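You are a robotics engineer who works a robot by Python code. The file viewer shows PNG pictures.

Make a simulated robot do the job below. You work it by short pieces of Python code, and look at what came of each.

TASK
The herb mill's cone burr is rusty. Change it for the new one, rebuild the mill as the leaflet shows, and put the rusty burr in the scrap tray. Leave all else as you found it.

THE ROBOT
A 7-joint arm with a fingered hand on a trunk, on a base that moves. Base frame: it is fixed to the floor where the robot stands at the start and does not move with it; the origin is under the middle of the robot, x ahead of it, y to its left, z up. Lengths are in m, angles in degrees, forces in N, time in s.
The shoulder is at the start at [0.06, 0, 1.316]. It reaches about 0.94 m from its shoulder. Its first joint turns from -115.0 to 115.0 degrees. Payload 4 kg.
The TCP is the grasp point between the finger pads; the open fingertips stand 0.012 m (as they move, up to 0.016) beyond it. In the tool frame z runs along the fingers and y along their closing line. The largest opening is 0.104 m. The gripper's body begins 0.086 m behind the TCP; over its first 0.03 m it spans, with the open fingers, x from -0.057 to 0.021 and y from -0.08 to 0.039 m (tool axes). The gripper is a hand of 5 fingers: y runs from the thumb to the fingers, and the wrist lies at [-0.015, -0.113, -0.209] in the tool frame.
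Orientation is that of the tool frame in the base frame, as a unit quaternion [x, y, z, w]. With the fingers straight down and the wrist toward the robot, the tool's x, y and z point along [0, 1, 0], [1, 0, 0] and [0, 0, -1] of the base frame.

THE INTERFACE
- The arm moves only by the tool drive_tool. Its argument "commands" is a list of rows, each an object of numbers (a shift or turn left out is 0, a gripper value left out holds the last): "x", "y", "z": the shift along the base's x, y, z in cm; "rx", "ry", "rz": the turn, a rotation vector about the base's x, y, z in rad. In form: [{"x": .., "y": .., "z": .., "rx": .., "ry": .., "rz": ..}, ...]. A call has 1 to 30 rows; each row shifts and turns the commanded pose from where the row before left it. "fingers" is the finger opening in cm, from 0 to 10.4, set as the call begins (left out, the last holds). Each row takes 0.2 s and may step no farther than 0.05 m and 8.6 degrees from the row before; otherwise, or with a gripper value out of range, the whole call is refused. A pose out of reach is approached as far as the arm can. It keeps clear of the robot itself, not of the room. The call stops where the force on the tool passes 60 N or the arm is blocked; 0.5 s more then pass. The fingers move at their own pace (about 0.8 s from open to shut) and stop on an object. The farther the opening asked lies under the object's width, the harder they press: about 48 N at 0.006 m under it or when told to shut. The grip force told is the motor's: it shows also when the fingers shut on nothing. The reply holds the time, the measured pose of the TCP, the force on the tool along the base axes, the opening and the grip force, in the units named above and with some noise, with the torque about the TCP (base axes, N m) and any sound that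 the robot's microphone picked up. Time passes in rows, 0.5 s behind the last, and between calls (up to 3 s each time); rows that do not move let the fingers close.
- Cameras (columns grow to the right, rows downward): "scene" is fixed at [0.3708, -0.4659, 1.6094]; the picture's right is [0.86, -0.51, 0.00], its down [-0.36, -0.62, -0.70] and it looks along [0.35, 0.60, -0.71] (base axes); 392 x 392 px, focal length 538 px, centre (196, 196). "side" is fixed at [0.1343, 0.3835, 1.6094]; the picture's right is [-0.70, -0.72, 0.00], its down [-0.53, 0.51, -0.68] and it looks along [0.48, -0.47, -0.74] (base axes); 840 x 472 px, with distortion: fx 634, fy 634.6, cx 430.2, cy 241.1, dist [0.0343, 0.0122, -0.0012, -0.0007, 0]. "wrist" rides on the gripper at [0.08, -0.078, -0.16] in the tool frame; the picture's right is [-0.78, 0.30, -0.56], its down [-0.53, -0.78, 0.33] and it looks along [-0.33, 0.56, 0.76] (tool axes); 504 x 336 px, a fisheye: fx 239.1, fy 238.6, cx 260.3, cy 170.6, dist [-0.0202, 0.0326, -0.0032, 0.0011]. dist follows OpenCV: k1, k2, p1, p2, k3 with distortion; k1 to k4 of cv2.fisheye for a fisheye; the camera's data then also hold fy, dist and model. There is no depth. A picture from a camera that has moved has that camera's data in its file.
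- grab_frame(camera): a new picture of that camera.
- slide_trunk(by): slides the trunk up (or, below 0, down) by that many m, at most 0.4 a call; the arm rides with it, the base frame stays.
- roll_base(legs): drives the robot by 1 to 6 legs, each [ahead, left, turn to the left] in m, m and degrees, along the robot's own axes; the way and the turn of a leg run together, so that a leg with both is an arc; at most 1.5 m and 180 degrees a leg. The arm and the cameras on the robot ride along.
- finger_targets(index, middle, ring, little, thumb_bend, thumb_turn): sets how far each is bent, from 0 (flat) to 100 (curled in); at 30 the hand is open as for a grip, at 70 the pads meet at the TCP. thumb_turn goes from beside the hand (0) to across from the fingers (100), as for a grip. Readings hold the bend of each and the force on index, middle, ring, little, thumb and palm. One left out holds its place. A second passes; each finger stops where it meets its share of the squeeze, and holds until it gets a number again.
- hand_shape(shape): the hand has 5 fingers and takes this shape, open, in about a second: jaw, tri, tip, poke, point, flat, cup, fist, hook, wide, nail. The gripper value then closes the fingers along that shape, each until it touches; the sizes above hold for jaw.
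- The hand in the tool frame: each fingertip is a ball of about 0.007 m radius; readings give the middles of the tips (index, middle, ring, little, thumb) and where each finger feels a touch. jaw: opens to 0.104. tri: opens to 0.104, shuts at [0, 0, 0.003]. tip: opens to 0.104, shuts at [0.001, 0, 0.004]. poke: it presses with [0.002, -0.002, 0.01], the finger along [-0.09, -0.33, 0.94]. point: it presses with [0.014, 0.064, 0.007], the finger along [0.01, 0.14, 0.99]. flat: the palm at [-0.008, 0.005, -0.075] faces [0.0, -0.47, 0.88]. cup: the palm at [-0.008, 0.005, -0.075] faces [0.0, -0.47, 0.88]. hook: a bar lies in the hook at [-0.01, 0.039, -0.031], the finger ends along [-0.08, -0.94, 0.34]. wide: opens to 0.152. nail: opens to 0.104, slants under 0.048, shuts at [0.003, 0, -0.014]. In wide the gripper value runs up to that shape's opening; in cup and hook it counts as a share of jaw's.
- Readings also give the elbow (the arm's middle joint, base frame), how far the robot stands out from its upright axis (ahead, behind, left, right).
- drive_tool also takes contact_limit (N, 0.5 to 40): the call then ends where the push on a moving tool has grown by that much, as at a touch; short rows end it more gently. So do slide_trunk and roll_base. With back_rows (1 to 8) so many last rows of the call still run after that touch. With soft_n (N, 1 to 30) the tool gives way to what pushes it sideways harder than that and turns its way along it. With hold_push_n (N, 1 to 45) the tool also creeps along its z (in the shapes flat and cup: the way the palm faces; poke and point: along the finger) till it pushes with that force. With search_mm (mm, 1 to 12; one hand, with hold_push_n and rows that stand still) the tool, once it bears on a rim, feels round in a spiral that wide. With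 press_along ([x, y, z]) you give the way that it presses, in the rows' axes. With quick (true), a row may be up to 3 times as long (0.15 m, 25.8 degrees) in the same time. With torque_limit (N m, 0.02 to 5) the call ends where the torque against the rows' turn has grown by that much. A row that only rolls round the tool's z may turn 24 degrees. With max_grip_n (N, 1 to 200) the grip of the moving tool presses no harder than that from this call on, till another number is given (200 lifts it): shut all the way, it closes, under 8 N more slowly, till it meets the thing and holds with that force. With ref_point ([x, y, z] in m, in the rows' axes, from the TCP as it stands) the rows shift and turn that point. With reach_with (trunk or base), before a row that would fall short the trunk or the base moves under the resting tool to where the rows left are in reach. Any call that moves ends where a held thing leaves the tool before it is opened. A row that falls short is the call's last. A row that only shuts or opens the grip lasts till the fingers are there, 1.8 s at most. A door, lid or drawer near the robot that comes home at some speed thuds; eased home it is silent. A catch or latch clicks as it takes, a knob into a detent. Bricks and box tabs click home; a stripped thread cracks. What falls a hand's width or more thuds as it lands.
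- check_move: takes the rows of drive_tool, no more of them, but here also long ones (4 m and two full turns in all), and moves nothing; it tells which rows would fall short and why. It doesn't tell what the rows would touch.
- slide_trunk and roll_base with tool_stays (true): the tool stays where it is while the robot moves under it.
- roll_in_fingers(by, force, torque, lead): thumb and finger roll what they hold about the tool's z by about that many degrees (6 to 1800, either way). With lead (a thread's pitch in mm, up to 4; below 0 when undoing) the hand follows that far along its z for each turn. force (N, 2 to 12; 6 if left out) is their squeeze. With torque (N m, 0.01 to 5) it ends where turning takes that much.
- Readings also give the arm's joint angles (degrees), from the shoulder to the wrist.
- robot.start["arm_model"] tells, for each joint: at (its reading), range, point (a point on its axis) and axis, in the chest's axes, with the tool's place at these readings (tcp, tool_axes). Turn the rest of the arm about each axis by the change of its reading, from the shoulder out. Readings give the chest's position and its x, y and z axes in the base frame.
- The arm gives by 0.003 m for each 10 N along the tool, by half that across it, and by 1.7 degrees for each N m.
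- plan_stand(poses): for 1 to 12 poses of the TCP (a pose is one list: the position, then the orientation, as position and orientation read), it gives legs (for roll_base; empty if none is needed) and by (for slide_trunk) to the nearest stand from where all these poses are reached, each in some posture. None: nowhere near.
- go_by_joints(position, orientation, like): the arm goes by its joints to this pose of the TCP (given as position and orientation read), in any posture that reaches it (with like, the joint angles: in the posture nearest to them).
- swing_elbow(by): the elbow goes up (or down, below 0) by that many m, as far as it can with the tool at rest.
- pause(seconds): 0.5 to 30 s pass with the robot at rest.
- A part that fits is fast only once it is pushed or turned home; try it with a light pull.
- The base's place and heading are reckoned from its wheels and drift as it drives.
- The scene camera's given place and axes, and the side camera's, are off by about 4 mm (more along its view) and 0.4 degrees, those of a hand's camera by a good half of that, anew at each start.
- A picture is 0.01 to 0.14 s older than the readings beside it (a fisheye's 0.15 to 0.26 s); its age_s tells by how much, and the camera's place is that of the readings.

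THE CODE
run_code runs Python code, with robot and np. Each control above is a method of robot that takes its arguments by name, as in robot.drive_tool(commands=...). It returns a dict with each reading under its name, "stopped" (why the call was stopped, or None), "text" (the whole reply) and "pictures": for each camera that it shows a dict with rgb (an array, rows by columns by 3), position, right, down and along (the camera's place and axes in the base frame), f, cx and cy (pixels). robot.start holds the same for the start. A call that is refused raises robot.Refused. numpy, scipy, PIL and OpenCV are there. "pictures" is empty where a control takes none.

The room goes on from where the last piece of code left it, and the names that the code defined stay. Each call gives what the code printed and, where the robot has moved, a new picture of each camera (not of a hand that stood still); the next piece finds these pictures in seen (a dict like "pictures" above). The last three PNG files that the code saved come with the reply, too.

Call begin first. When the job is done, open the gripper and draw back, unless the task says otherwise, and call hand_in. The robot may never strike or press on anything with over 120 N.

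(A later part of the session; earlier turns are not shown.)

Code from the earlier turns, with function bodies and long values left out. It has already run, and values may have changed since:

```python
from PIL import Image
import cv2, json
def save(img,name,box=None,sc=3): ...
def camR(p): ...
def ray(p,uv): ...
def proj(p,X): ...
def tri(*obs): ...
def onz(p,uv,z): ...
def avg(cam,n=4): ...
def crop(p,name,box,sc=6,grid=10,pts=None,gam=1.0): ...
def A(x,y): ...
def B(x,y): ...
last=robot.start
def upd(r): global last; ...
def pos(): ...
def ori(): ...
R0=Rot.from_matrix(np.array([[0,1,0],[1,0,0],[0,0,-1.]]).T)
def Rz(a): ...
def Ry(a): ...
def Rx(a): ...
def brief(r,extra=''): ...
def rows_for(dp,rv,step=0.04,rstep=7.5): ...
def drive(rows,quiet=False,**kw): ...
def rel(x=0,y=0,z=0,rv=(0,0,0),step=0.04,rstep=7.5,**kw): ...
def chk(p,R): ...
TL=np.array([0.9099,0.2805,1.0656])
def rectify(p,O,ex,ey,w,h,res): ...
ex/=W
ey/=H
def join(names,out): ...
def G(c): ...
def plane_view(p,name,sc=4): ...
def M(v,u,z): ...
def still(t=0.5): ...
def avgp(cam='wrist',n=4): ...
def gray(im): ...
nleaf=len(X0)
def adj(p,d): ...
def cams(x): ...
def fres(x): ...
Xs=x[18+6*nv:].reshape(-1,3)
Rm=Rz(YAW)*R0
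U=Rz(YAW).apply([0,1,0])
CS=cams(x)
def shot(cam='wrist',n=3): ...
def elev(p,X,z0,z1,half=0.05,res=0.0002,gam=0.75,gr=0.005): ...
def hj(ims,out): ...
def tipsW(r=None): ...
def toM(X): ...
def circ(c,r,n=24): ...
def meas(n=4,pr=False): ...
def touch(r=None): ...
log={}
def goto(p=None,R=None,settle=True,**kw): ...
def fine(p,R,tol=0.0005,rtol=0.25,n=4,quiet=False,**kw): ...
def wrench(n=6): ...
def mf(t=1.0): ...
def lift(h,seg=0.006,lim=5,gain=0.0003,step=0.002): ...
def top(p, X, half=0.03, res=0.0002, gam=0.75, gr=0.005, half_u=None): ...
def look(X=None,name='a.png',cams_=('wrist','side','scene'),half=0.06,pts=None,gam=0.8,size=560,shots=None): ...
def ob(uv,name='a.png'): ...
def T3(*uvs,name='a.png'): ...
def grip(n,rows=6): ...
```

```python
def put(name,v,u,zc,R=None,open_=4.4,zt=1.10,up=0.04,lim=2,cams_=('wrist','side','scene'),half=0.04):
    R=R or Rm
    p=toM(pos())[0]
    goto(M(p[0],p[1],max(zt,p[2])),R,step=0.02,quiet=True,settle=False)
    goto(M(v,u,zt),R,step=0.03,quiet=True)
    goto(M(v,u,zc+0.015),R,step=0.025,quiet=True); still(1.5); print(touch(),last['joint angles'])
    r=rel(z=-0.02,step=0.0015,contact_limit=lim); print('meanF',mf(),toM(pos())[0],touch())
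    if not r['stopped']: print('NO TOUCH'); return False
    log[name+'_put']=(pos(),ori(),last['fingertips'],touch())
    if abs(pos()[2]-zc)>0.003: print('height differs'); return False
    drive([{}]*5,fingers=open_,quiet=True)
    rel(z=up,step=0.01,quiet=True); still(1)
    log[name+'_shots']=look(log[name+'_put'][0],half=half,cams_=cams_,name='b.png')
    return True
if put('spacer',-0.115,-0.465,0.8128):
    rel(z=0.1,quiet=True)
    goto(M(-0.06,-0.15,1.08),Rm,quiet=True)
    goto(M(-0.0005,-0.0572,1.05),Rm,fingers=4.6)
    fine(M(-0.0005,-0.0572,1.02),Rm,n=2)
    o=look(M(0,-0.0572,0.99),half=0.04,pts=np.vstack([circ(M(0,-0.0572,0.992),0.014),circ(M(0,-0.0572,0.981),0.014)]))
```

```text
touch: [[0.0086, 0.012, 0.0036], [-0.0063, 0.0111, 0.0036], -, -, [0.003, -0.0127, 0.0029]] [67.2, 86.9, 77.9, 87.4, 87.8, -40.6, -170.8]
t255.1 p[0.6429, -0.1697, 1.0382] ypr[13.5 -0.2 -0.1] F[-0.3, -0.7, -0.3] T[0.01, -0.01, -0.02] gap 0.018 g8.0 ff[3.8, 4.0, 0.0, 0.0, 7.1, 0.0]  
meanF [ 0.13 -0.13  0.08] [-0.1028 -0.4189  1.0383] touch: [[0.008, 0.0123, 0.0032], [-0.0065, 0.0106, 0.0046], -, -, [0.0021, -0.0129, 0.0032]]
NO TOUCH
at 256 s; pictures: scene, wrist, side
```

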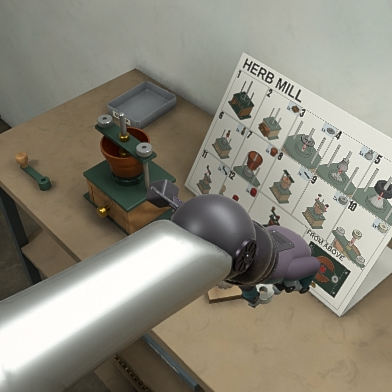

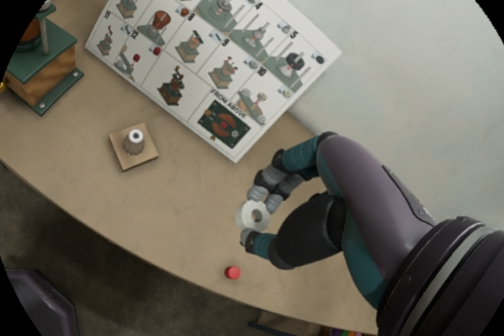

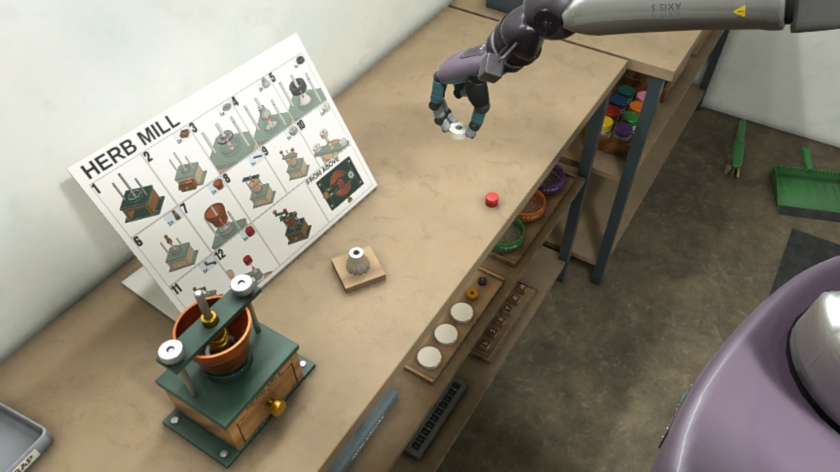

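```python
class Short(Exception): pass
def drive(rows,quiet=False,**kw):
    for i in range(0,len(rows),30):
        r=upd(robot.drive_tool(commands=rows[i:i+30],**kw))
        if 'out of reach' in r['text']: brief(r); print(r['joint angles']); raise Short()
        if r['stopped']: break
    if not quiet or r['stopped'] or 'heard' in r['text']: brief(r)
    return r
def elbow(by=0.25):
    r=upd(robot.swing_elbow(by=by)); print('elbow',r['elbow'],r['joint angles'],r['stopped'])
def put(name,v,u,zc,R=None,open_=4.4,zt=1.10,up=0.04,lim=2,cams_=('wrist','side','scene'),half=0.04,el=True):
    R=R or Rm
    p=toM(pos())[0]
    goto(M(p[0],p[1],max(zt,p[2])),R,step=0.02,quiet=True,settle=False)
    if el: elbow()
    goto(M(v,u,zt),R,step=0.03,quiet=True)
    goto(M(v,u,zc+0.015),R,step=0.025,quiet=True); still(1.5); print(touch(),last['joint angles'])
    r=rel(z=-0.02,step=0.0015,contact_limit=lim); print('meanF',mf(),toM(pos())[0],touch())
    if not r['stopped']: print('NO TOUCH'); return False
    log[name+'_put']=(pos(),ori(),last['fingertips'],touch())
    if abs(pos()[2]-zc)>0.003: print('height differs'); return False
    drive([{}]*5,fingers=open_,quiet=True)
    rel(z=up,step=0.01,quiet=True); still(1)
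    log[name+'_shots']=look(log[name+'_put'][0],half=half,cams_=cams_,name='b.png')
    return True
if put('spacer',-0.115,-0.465,0.8128,zt=1.04):
    rel(z=0.1,quiet=True)
    goto(M(-0.06,-0.15,1.08),Rm,quiet=True)
    goto(M(-0.0005,-0.0572,1.05),Rm,fingers=4.6)
    fine(M(-0.0005,-0.0572,1.02),Rm,n=2)
    o=look(M(0,-0.0572,0.99),half=0.04,pts=np.vstack([circ(M(0,-0.0572,0.992),0.014),circ(M(0,-0.0572,0.981),0.014)]))
```

```text
elbow [0.2004, -0.3217, 1.3492] [66.2, 86.8, 74.1, 86.2, 88.5, -36.8, -171.0] None
t259.7 p[0.6421, -0.17, 1.0392] ypr[13.5 -0.2 -0.1] F[-0.4, 0.0, -0.6] T[-0.04, 0.01, 0.02] gap 0.0188 g8.1 ff[3.8, 4.8, 0.1, 0.1, 7.7, 0.1]  
   >> out of reach, approached as far as the arm can: row 1 (row 1: joint 7 at its end (1 is at the shoulder); short by 0.024 m and 0.0 degrees)
[66.2, 86.8, 74.1, 86.2, 88.5, -36.8, -171.0]
Traceback (most recent call last):
  File "code26", line 17, in put
    goto(M(v,u,zt),R,step=0.03,quiet=True)
    ~~~~^^^^^^^^^^^^^^^^^^^^^^^^^^^^^^^^^^
  File "code19", line 5, in goto
    return _goto(p,R,**kw)
  File "code4", line 29, in goto
    return drive(rows_for(dp,rv,step,rstep),**kw)
  File "code26", line 6, in drive
    if 'out of reach' in r['text']: brief(r); print(r['joint angles']); raise Short()
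                                                                        ^^^^^^^^^^^^^
Short
at 260 s; pictures: scene, wrist, side
```

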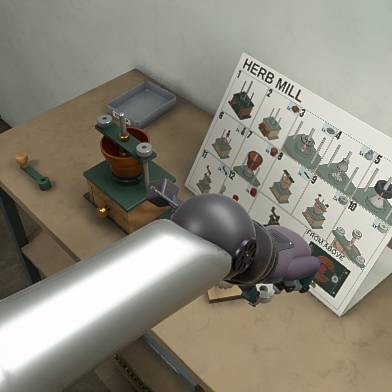

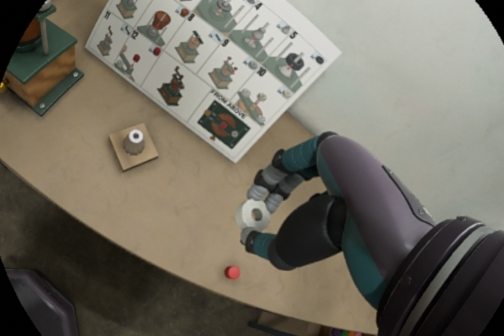

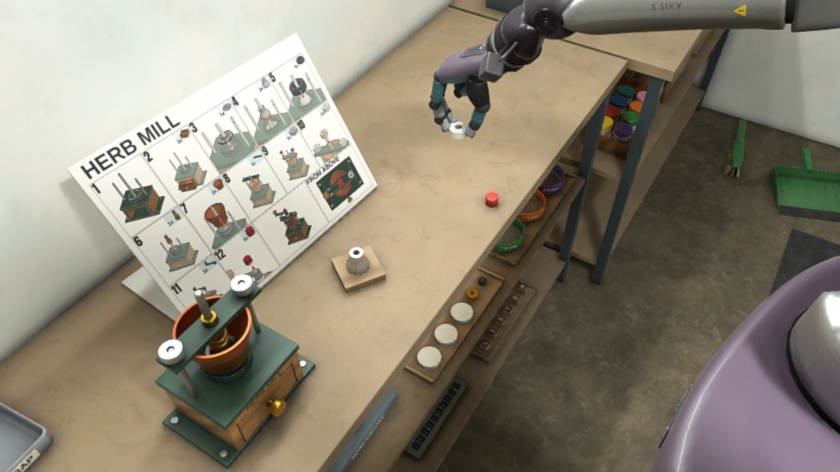

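```python
Rr=Rz(-16)*R0
goto(None,Rr); print(last['joint angles'])
if put('spacer',-0.115,-0.465,0.8128,R=Rr,zt=1.04):
    rel(z=0.1,quiet=True)
    goto(M(-0.06,-0.15,1.08),Rr,quiet=True)
    goto(M(-0.0005,-0.0572,1.06),Rm,fingers=4.6); print(last['joint angles'])
    fine(M(-0.0005,-0.0572,1.02),Rm,n=2)
    o=look(M(0,-0.0572,0.99),half=0.04,pts=np.vstack([circ(M(0,-0.0572,0.992),0.014),circ(M(0,-0.0572,0.981),0.014)]))
```

```text
t262.6 p[0.6411, -0.1683, 1.0382] ypr[-15.9  -0.2   0.1] F[0.3, -0.4, 0.0] T[-0.01, 0.02, -0.01] gap 0.0188 g7.7 ff[3.8, 4.5, 0.0, 0.0, 7.3, 0.1]  
[61.5, 81.2, 68.5, 92.7, 61.8, -45.2, -115.0]
elbow [0.2997, -0.1498, 1.5333] [31.9, 53.8, 18.8, 92.4, 77.5, -9.7, -89.9] None
touch: [[0.0066, 0.0129, 0.0032], [-0.0059, 0.0113, 0.004], -, -, [0.0016, -0.0133, 0.0029]] [9.2, 87.1, -22.2, 70.7, 139.7, 22.1, -123.2]
t277.6 p[0.6427, -0.2193, 0.814] ypr[-16.1  -0.7   0.2] F[0.6, -1.0, -0.2] T[-0.01, 0.02, -0.01] gap 0.0192 g7.9 ff[4.0, 3.6, 0.0, 0.0, 7.1, 0.0] STOP:stopped in row 13: the force on the tool changed by as much as was asked; the commanded pose now lies on the row's line, as far along as the tool got 
meanF [-0.2   0.01  0.02] [-0.1154 -0.4656  0.8129] touch: [[0.0079, 0.0118, 0.0029], [-0.0061, 0.0109, 0.0034], -, -, [0.002, -0.0134, 0.0043]]
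t291.6 p[0.649, 0.2092, 1.0605] ypr[14.2  0.1 -0.2] F[0.5, 0.4, 0.1] T[0.02, 0.0, 0.02] gap 0.0453 g0.1 ff[0.0, 0.1, 0.1, 0.0, 0.0, 0.0]  
[-17.5, 50.1, 2.8, 89.2, 123.0, -6.1, -120.6]
fine M [ 0.0018 -0.0574  1.0218] err [2.3 0.3 1.8] ang 0.39 it1 F[-0.8, -0.3, 0.5]
at 297 s; pictures: scene, wrist, side, b.png, a.png
```

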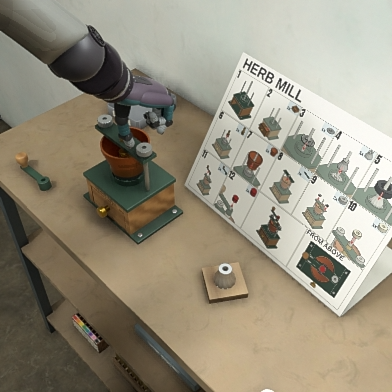

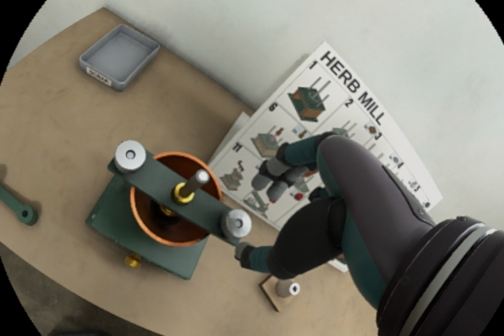

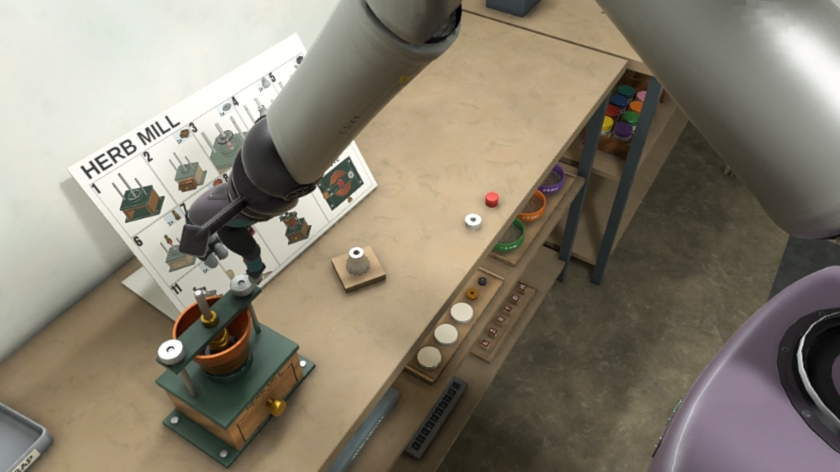

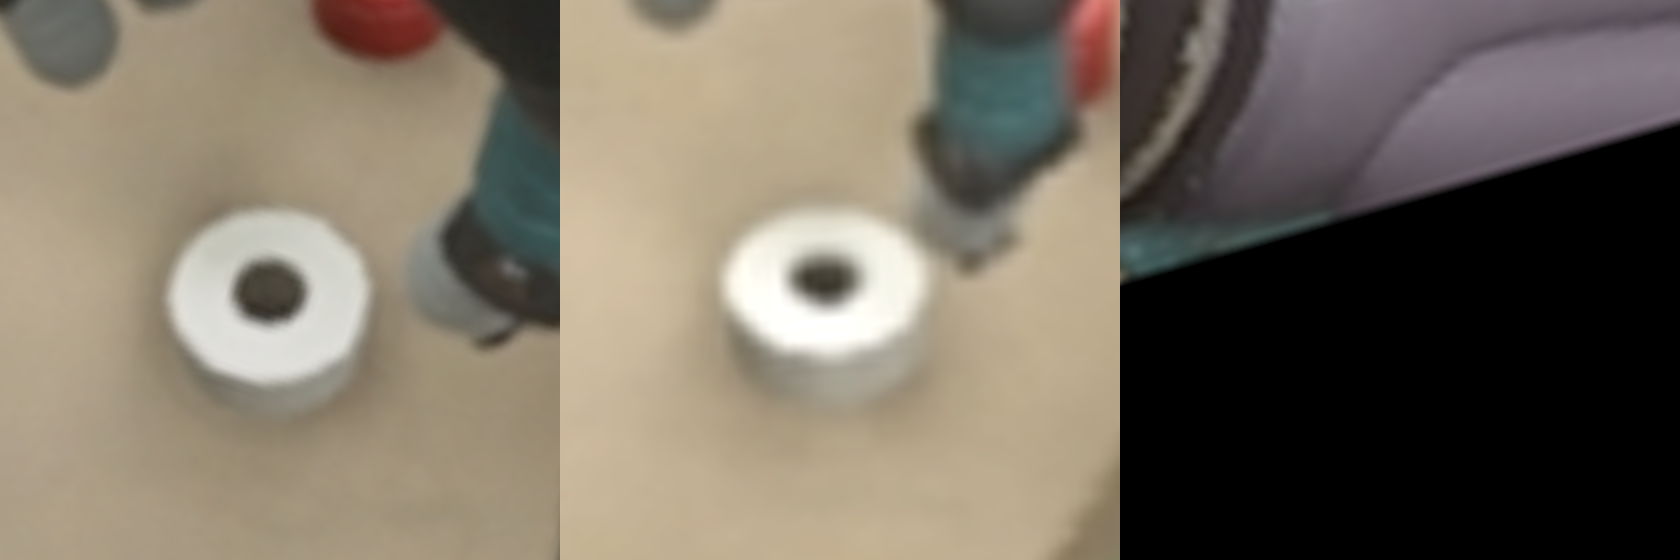

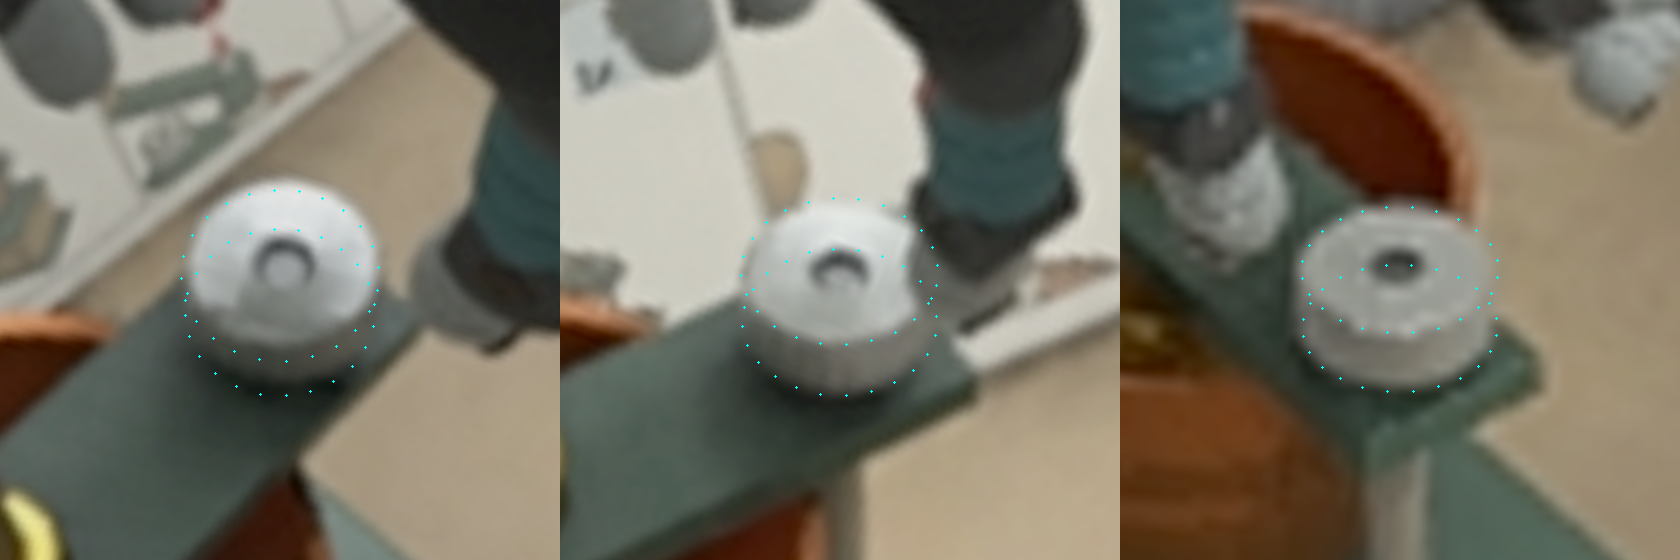

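```python
goto(M(-0.0005,-0.0572,0.9905),Rm,step=0.01,contact_limit=3)
fine(M(-0.0005,-0.0572,0.9905),Rm)
grip(12)
log['nutR_pick']=(pos(),ori(),last['fingertips'],touch())
for i in range(3):
    r=rel(z=0.002,step=0.001,contact_limit=5); F=mf(); print(F,touch())
    if r['stopped'] or F[2]<-6: break
o=look(M(0,-0.0572,0.99),half=0.04)
```

```text
t300.4 p[0.6559, 0.2071, 0.9886] ypr[14.1  0.2  0. ] F[0.5, 0.1, -0.1] T[0.0, 0.0, 0.0] gap 0.0453 g0.1 ff[0.0, 0.1, 0.1, 0.0, 0.0, 0.0]  
fine M [-0.0013 -0.0571  0.991 ] err [-0.8 -0.1  0.5] ang 0.26 it3 F[-0.9, 0.2, 0.1]
t313.7 p[0.6544, 0.2064, 0.9908] ypr[14.  -0.1 -0.3] F[1.6, 0.8, 0.3] T[-0.01, -0.03, -0.07] gap 0.0194 g12.0 ff[8.8, 4.8, 0.0, 0.0, 10.2, 0.1]  
touch: [[0.0069, 0.0105, 0.0045], [-0.0058, 0.0126, 0.003], -, -, [-0.0002, -0.0131, 0.0034]] [[0.0097, 0.0149, 0.0049], [-0.0089, 0.0176, 0.003], [0.0009, -0.0179, 0.0033]] meanF [ 2.14  1.35 -0.13] M [-0.0006 -0.0568  0.9908]
t314.4 p[0.6543, 0.2064, 0.9912] ypr[14.  -0.1 -0.3] F[3.5, 2.1, -2.2] T[0.03, -0.03, -0.04] gap 0.0194 g12.5 ff[8.8, 4.8, 0.0, 0.1, 9.8, 0.1]  
[ 3.19  1.88 -2.81] touch: [[0.0075, 0.0111, 0.0056], [-0.0067, 0.0137, 0.0021], -, -, [-0.0012, -0.0126, 0.0018]]
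t316.1 p[0.654, 0.2063, 0.9916] ypr[14.  -0.1 -0.3] F[3.9, 1.5, -5.1] T[0.03, -0.04, -0.05] gap 0.0198 g12.0 ff[8.6, 5.2, 0.0, 0.0, 9.1, 0.0]  
[ 3.31  1.72 -5.54] touch: [[0.0075, 0.0117, 0.0045], [-0.0063, 0.0128, 0.0031], -, -, [0.0001, -0.0119, 0.0028]]
t317.8 p[0.6537, 0.2059, 0.9922] ypr[14.   0.  -0.3] F[4.2, 2.1, -8.1] T[0.0, -0.01, -0.06] gap 0.0198 g12.7 ff[8.5, 5.2, 0.0, 0.1, 8.7, 0.0]  
[ 3.79  2.02 -8.01] touch: [[0.0083, 0.0117, 0.0045], [-0.0055, 0.013, 0.0032], -, -, [-0.0011, -0.0119, 0.0024]]
at 319 s; pictures: scene, wrist, side, a.png
```

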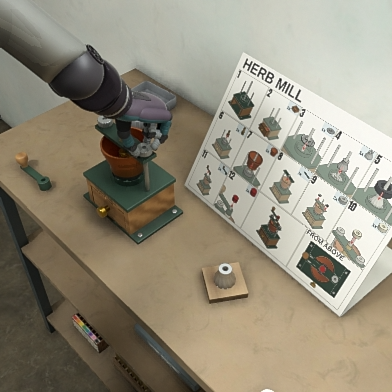

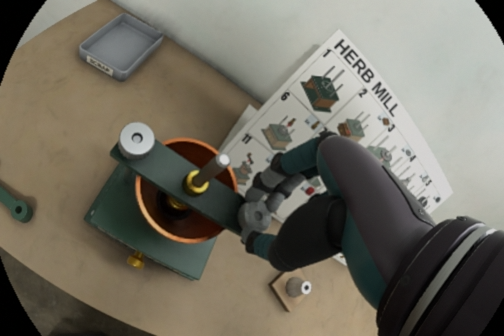

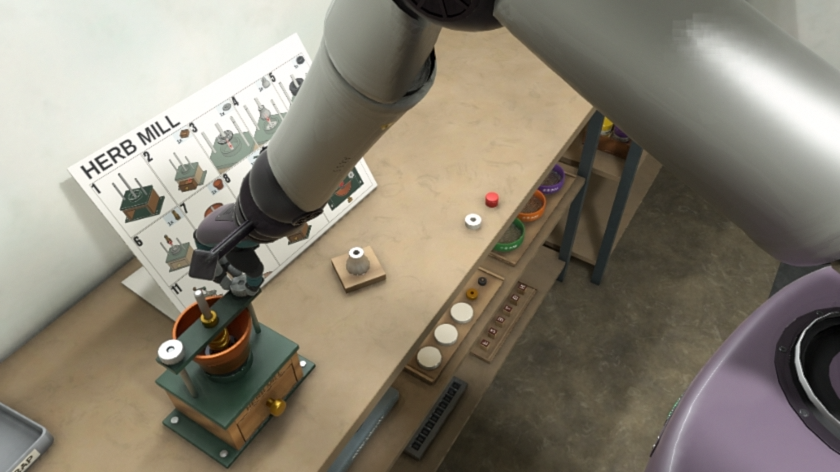

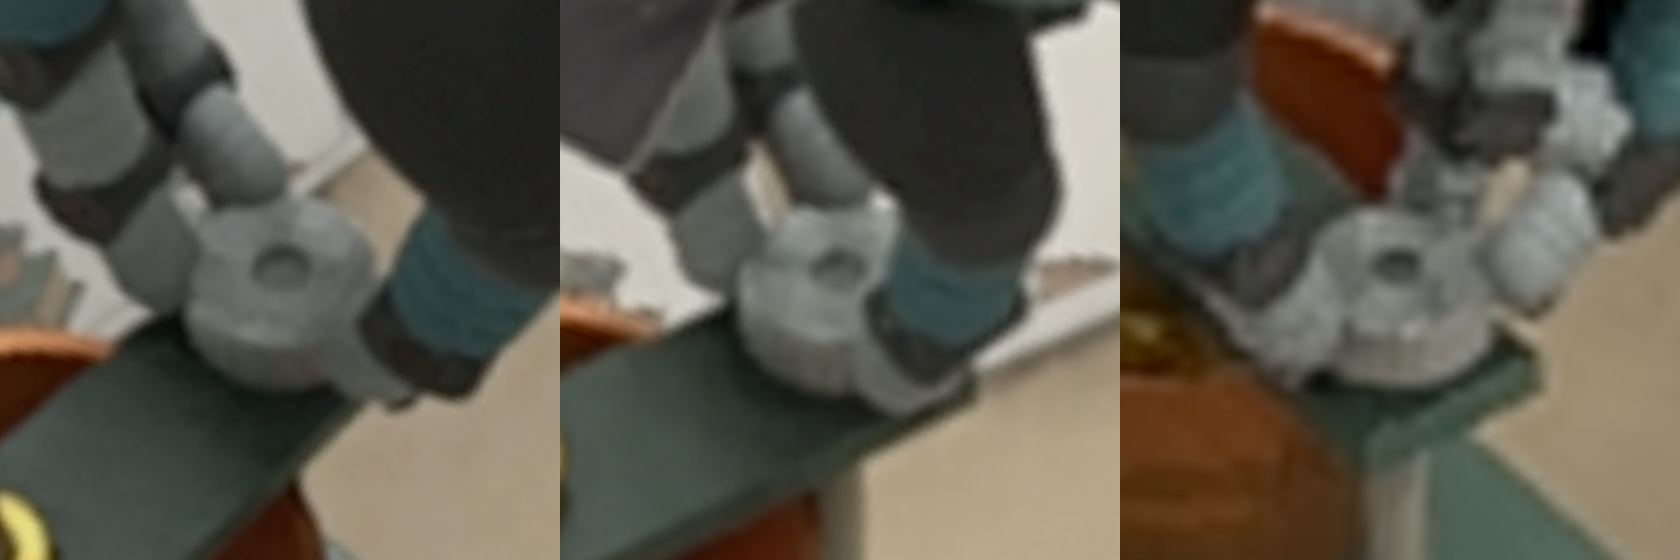

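```python
r=rel(x=0.001,y=0.0007,z=-0.005,step=0.001); print(mf(),wrench(4))
for i in range(3):
    r=rel(rv=(0,0,10),rstep=2.5,torque_limit=0.3); print(wrench(4),touch(),last['joint angles'][6])
    if r['stopped']: break
o=look(M(0,-0.0572,0.99),half=0.04)
```

```text
t320.2 p[0.6552, 0.2088, 0.9916] ypr[14.  -0.1 -0.3] F[0.6, 2.2, -2.0] T[0.01, -0.03, -0.08] gap 0.0185 g12.0 ff[8.3, 4.8, 0.0, 0.1, 11.0, 0.0]  
[0.48 1.38 0.11] (array([0.55 , 1.45 , 0.625]), array([ 0.    ,  0.0025, -0.0425]))
t324.6 p[0.6529, 0.2073, 0.9918] ypr[23.9  0.2 -0.1] F[4.0, 2.2, 1.6] T[0.02, -0.05, -0.05] gap 0.0196 g12.0 ff[8.4, 7.2, 0.0, 0.1, 9.5, 0.0]  
(array([5.05 , 2.35 , 1.775]), array([-0.015 , -0.02  , -0.0475])) touch: [[0.0062, 0.0113, 0.0043], [-0.008, 0.0131, 0.0046], -, -, [-0.0004, -0.0119, 0.0016]] -132.7
t328.0 p[0.652, 0.2084, 0.9908] ypr[33.9  0.6  0.1] F[0.2, 2.2, 1.8] T[-0.01, 0.01, -0.05] gap 0.0202 g12.1 ff[7.4, 6.4, 0.0, 0.0, 10.4, 0.0]  
(array([1.3 , 3.55, 2.1 ]), array([ 0.    , -0.0125, -0.0225])) touch: [[0.0056, 0.0109, 0.0039], [-0.0083, 0.0122, 0.0037], -, -, [-0.002, -0.012, 0.0019]] -139.7
t331.5 p[0.6525, 0.2081, 0.9907] ypr[43.8  0.1 -0.2] F[-0.4, 3.6, 4.1] T[-0.01, 0.0, -0.06] gap 0.0197 g12.0 ff[9.2, 7.1, 0.0, 0.0, 11.4, 0.0]  
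(array([-0.025,  3.8  ,  2.7  ]), array([-0.01 ,  0.01 , -0.045])) touch: [[0.006, 0.0104, 0.004], [-0.0064, 0.0123, 0.0019], -, -, [-0.0014, -0.0127, 0.0023]] -166.0
at 334 s; pictures: scene, wrist, side, a.png
```

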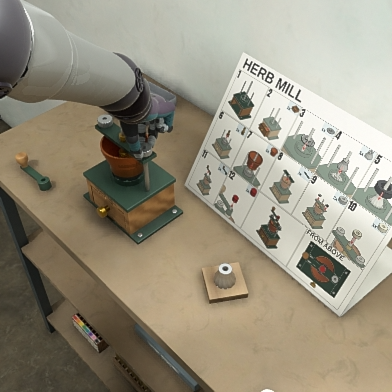

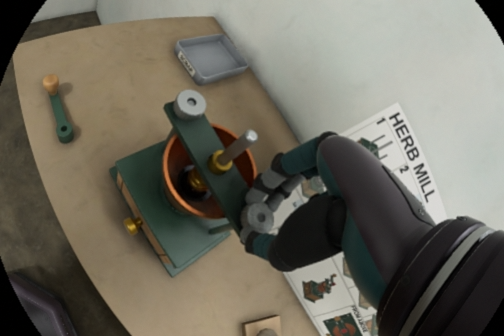

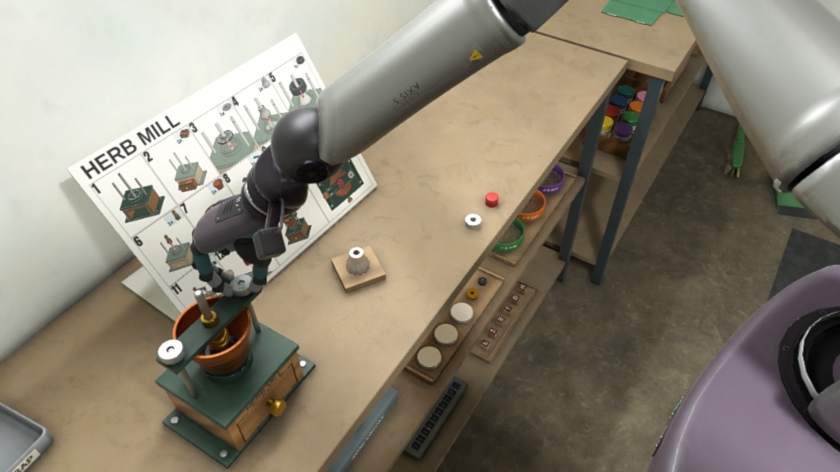

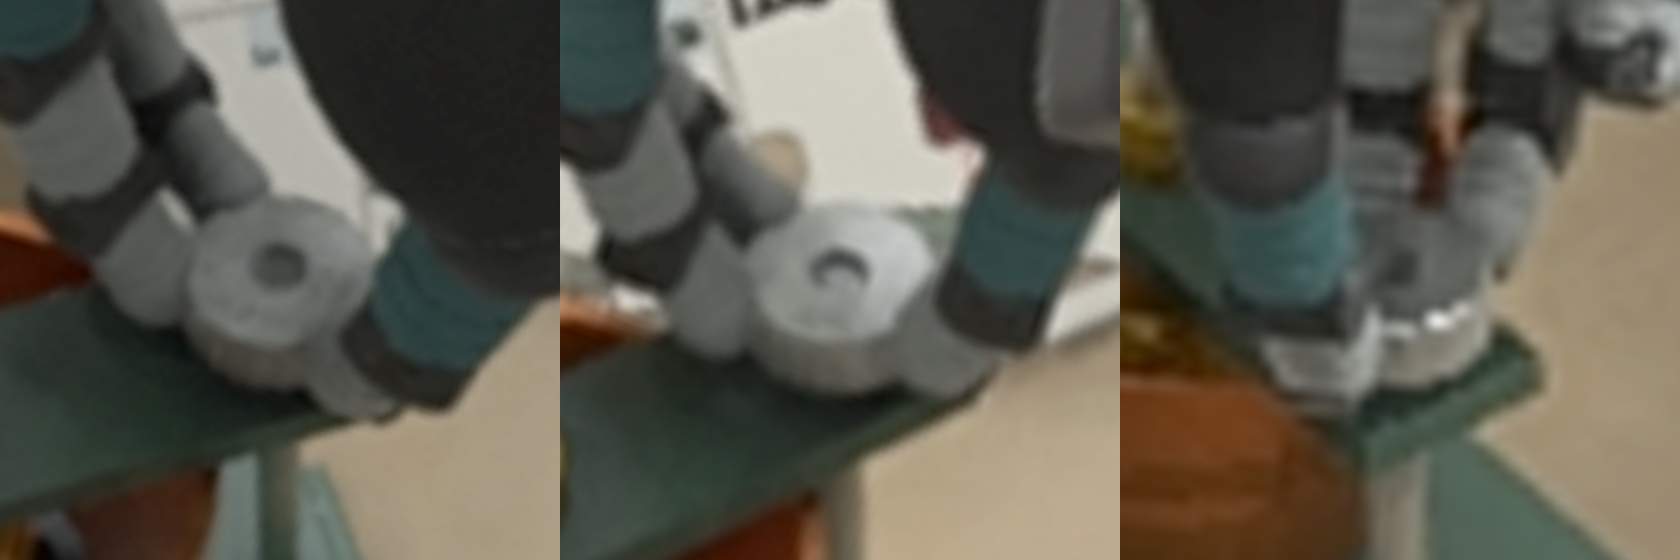

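```python
drive([{}]*5,fingers=4.4); still(1); print(toM(pos()))
Pl=Xs[:nleaf]; cl=Pl.mean(0); nrm=np.linalg.svd(Pl-cl)[2][2]
TL2=TL-nrm*((TL-cl)@nrm); exl=ex-nrm*(ex@nrm); exl/=np.linalg.norm(exl); eyl=np.cross(nrm,exl); eyl*=np.sign(eyl@ey)
def leaf(p,x0,y0,w_,h_,res=0.0001): return rectify(p,TL2+x0*exl+y0*eyl,exl,eyl,w_+1e-6,h_+1e-6,res).astype(float)
def comp(idx,*a):
    im=np.mean([leaf(CS[i],*a) for i in idx],0); b=cv2.GaussianBlur(im,(0,0),10); im=im+1.3*(im-b)
    return Image.fromarray(np.clip(im*1.15,0,255).astype(np.uint8))
hj([comp([0,3,8],0.245,0.115,0.085,0.09),comp([0,3,8],0.165,0.03,0.085,0.09)],'a.png')
```

```text
t336.7 p[0.6524, 0.2074, 0.9912] ypr[43.8  0.2 -0.2] F[0.0, -0.7, -0.2] T[0.01, -0.03, 0.01] gap 0.0444 g0.0 ff[0.0, 0.1, 0.1, 0.1, 0.0, 0.0]  
[[-0.0023 -0.0554  0.9912]]
at 338 s; pictures: scene, wrist, side, a.png
```

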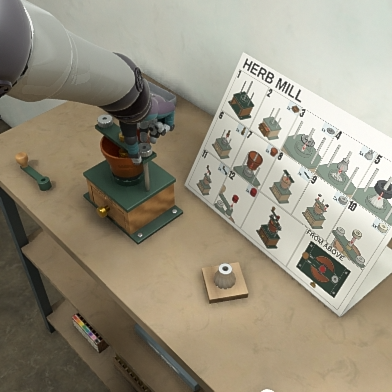

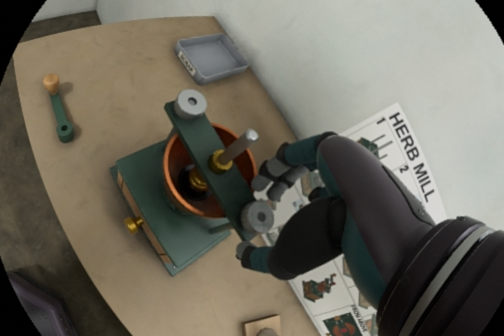

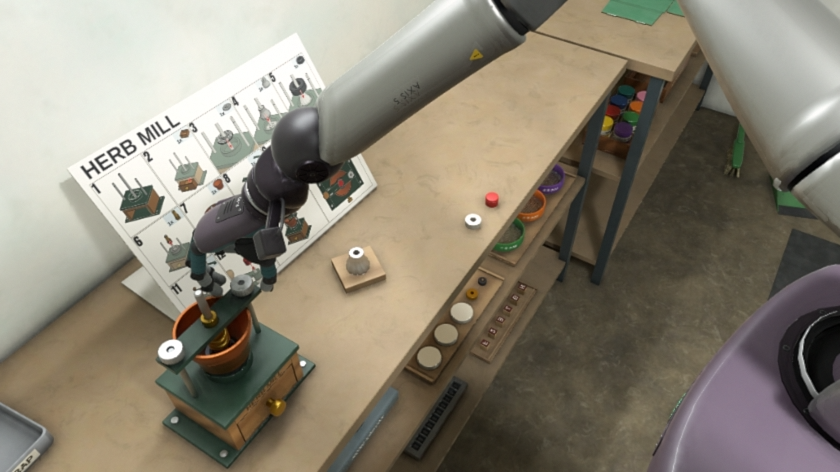

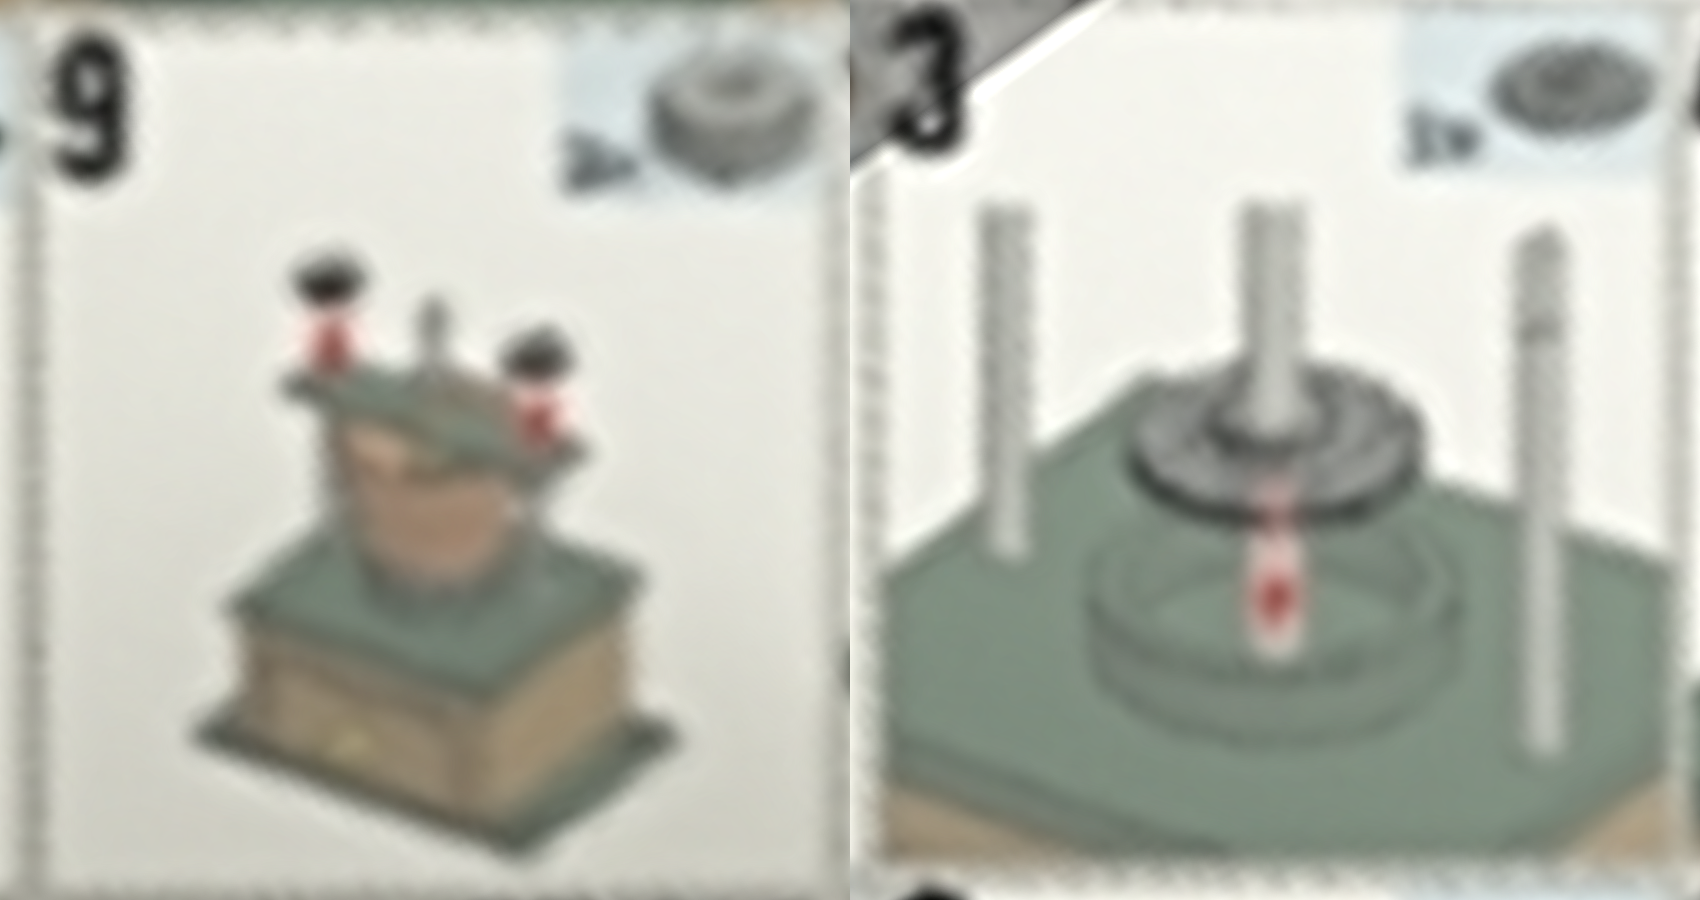

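```python
rel(z=0.03,step=0.01,quiet=True)
goto(M(0,-0.0572,1.025),Rm,quiet=True); elbow(0.1)
upd(robot.hand_shape(shape='tip')); drive([{}]*5,fingers=4.0,quiet=True)
fine(M(0,-0.0572,1.01),Rm,n=2)
goto(M(0,-0.0572,0.9905),Rm,step=0.01,contact_limit=3)
fine(M(0,-0.0572,0.9905),Rm)
o0=look(M(0,-0.0572,0.99),half=0.03,name='b.png')
r=upd(robot.roll_in_fingers(by=-360,force=6,lead=-1.5)); print(r['text'])
o1=look(M(0,-0.0572,0.99),half=0.03)
```

```text
elbow [0.3299, 0.095, 1.52] [-19.4, 54.9, -0.5, 87.3, 101.3, -2.8, -97.0] None
fine M [-0.0001 -0.0564  1.0115] err [-0.3  0.8  1.5] ang 0.38 it1 F[0.8, 0.1, 0.4]
t355.1 p[0.6538, 0.2059, 0.9878] ypr[14.4 -0.1 -0.1] F[-0.1, 0.1, 0.4] T[-0.01, 0.0, 0.0] gap 0.0404 g0.1 ff[0.0, 0.0, 0.0, 0.0, 0.1, 0.0]  
fine M [-0.0001 -0.0577  0.9919] err [ 0.  -0.5  1.4] ang 0.56 it3 F[-0.4, 0.6, 0.1]
clock: 401.2
position: [0.6558, 0.2078, 0.993]
orientation: [0.617, 0.787, -0.007, 0.001]
force: [-0.4, -0.4, 0.5]
mean force: [-0.01, -0.08, -0.13]
torque: [0.0, -0.02, -0.02]
finger_gap: 0.0333
grasp_force: 0.1
shape: tip
bend: [57.0, 93.0, 95.0, 96.0, 57.0, 100.0]
finger forces: [0.1, 0.0, 0.1, 0.0, 0.0, 0.1]
fingertips: [[0.0005, 0.0242, 0.0041], [-0.0088, -0.005, -0.0478], [-0.0251, -0.0075, -0.0561], [-0.0364, -0.0079, -0.0622], [0.0, -0.0252, 0.0032]]
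joint angles: [-31.9, 61.3, -18.4, 85.2, 105.7, 7.3, -89.4]
elbow: [0.3199, 0.1627, 1.484]
trunk travel left (down, up): [-0.897, 0.093]
robot x, y, heading: [-0.0007, -0.0011, 0.2]
stands out: [0.703, 0.276, 0.276, 0.276]
chest position: [0.0163, 0.0022, 1.3191]
chest axes: [[0.9999, 0.0, -0.0125], [0.0, 1.0, -0.0015], [0.0125, 0.0015, 0.9999]]
fingers rolled: -360.0
strokes: 4
at 401 s; pictures: scene, wrist, side, b.png, a.png
```

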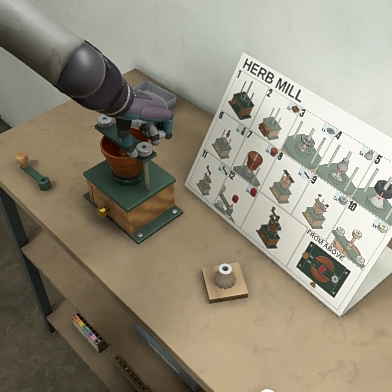

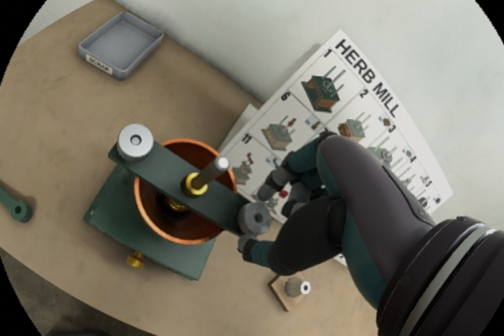

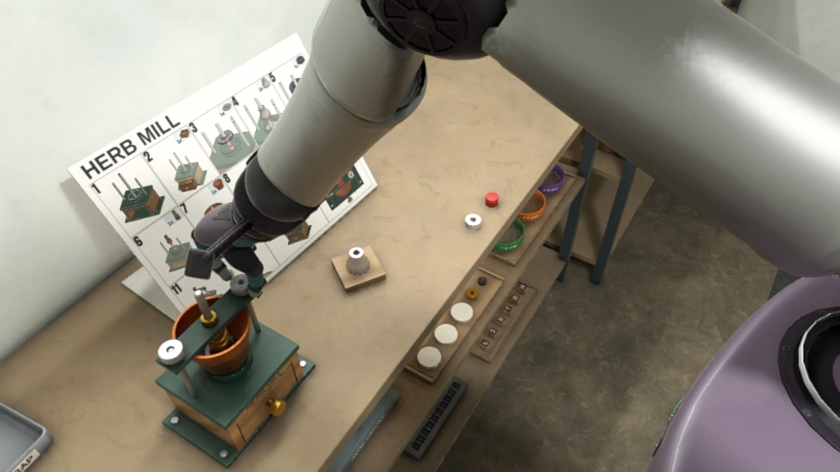

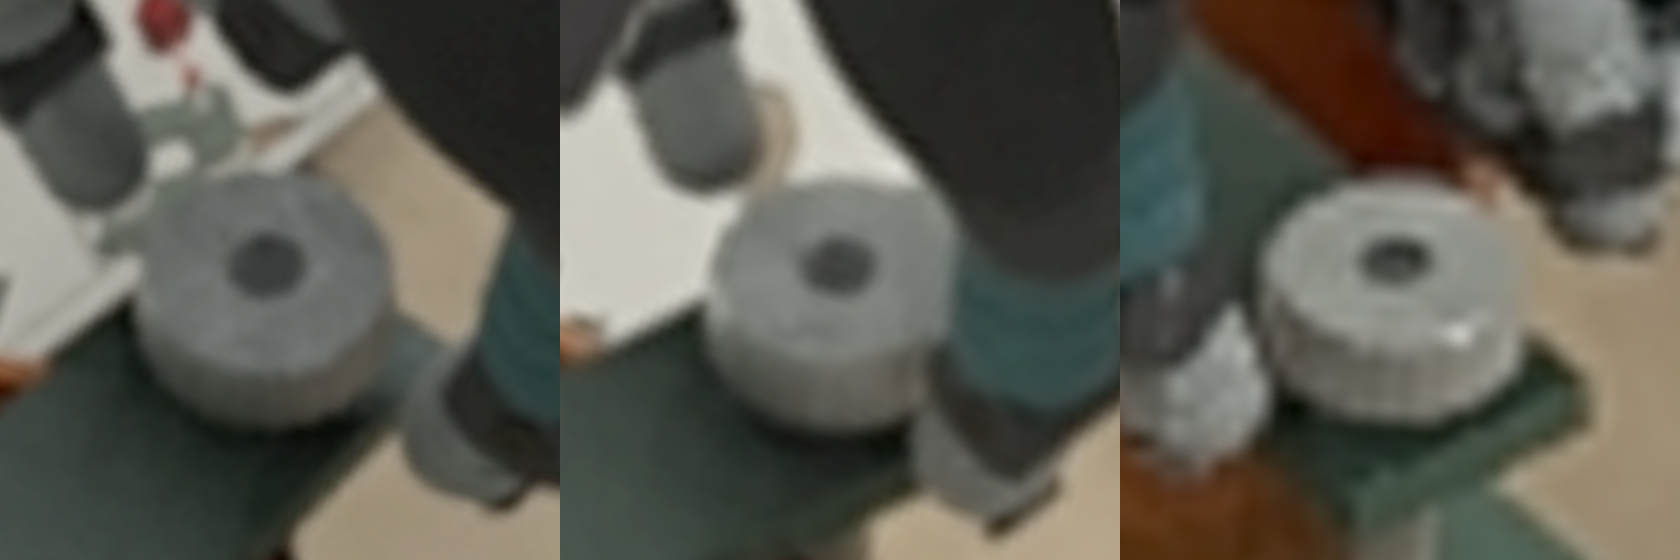

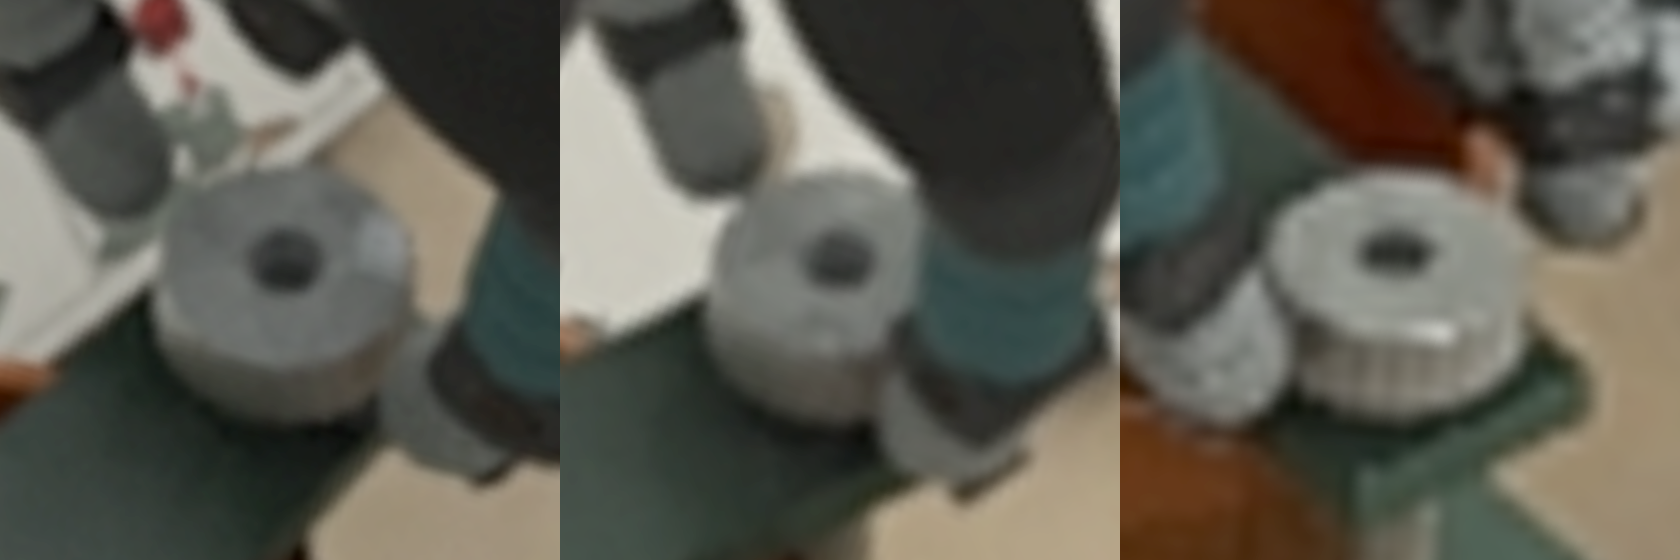

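```python
def rollinfo(r):
    brief(r); print([l for l in r['text'].split('\n') if not any(l.startswith(k) for k in ['clock','position','orientation','force','torque','bend','finger forces','finger_gap','grasp_force','shape','fingertips','elbow','trunk','robot x','stands','chest'])])
r=upd(robot.roll_in_fingers(by=-720,force=6,lead=-1.25)); rollinfo(r)
o2=look(M(0,-0.0572,0.99),half=0.03)
```

```text
t466.8 p[0.655, 0.2053, 0.9962] ypr[13.3  0.2 -0.6] F[-0.6, 0.1, 0.0] T[-0.03, -0.01, 0.03] gap 0.0314 g0.0 ff[0.1, 0.1, 0.0, 0.1, 0.1, 0.0]  
['mean force: [-0.11, 0.15, 0.42]', 'joint angles: [-32.4, 60.9, -19.1, 85.6, 107.1, 7.4, -90.0]', 'fingers rolled: -720.0', 'strokes: 6']
at 467 s; pictures: scene, wrist, side, a.png
```

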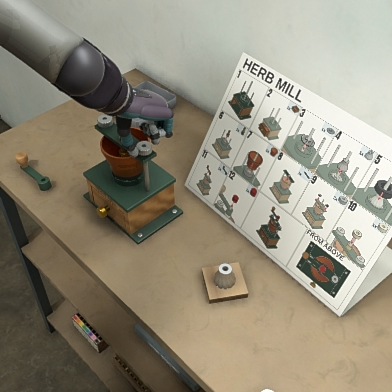

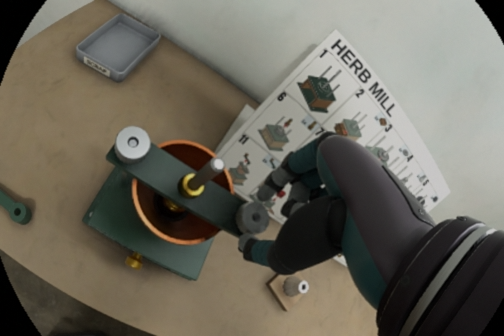

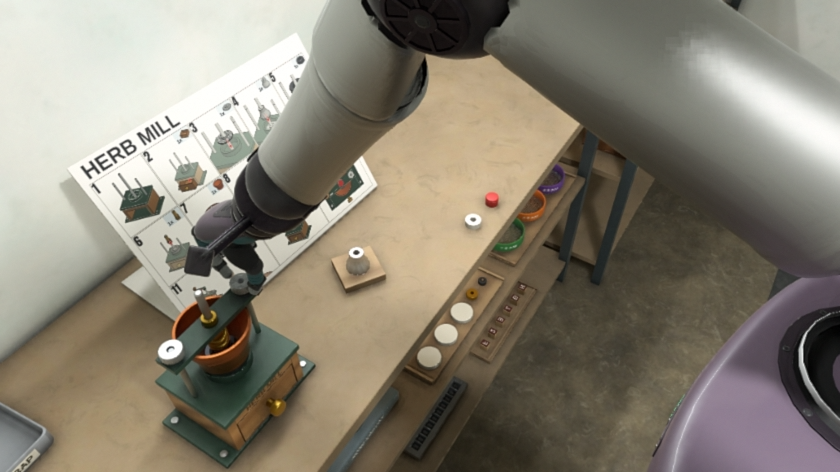

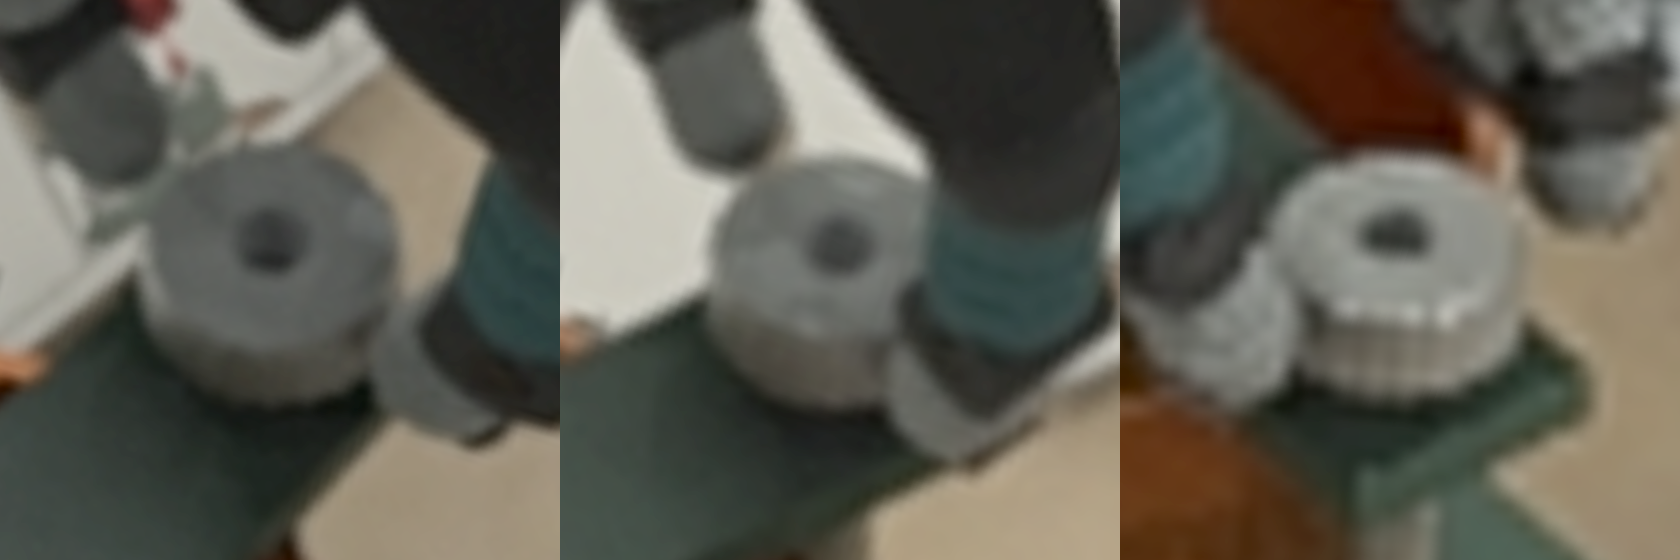

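```python
r=upd(robot.roll_in_fingers(by=-1080,force=6,lead=-1.25)); rollinfo(r)
o2=look(M(0,-0.0572,0.99),half=0.03)
```

```text
t502.5 p[0.6494, 0.2077, 1.0058] ypr[103.3   0.1  -1. ] F[-1.6, 0.9, 2.4] T[0.02, 0.07, 0.04] gap 0.0149 g3.2 ff[1.9, 0.1, 0.1, 0.0, 1.0, 0.0] STOP:it has come off its thread and is still held 
['touch: [[-0.0009, 0.0095, 0.0095], -, -, -, [0.0008, -0.014, 0.0089]]', 'joint angles: [-2.2, 73.1, 15.7, 53.2, 25.3, 59.6, -110.6]', 'fingers rolled: -450.0', 'strokes: 4', 'stopped: it has come off its thread and is still held']
at 502 s; pictures: scene, wrist, side, a.png
```

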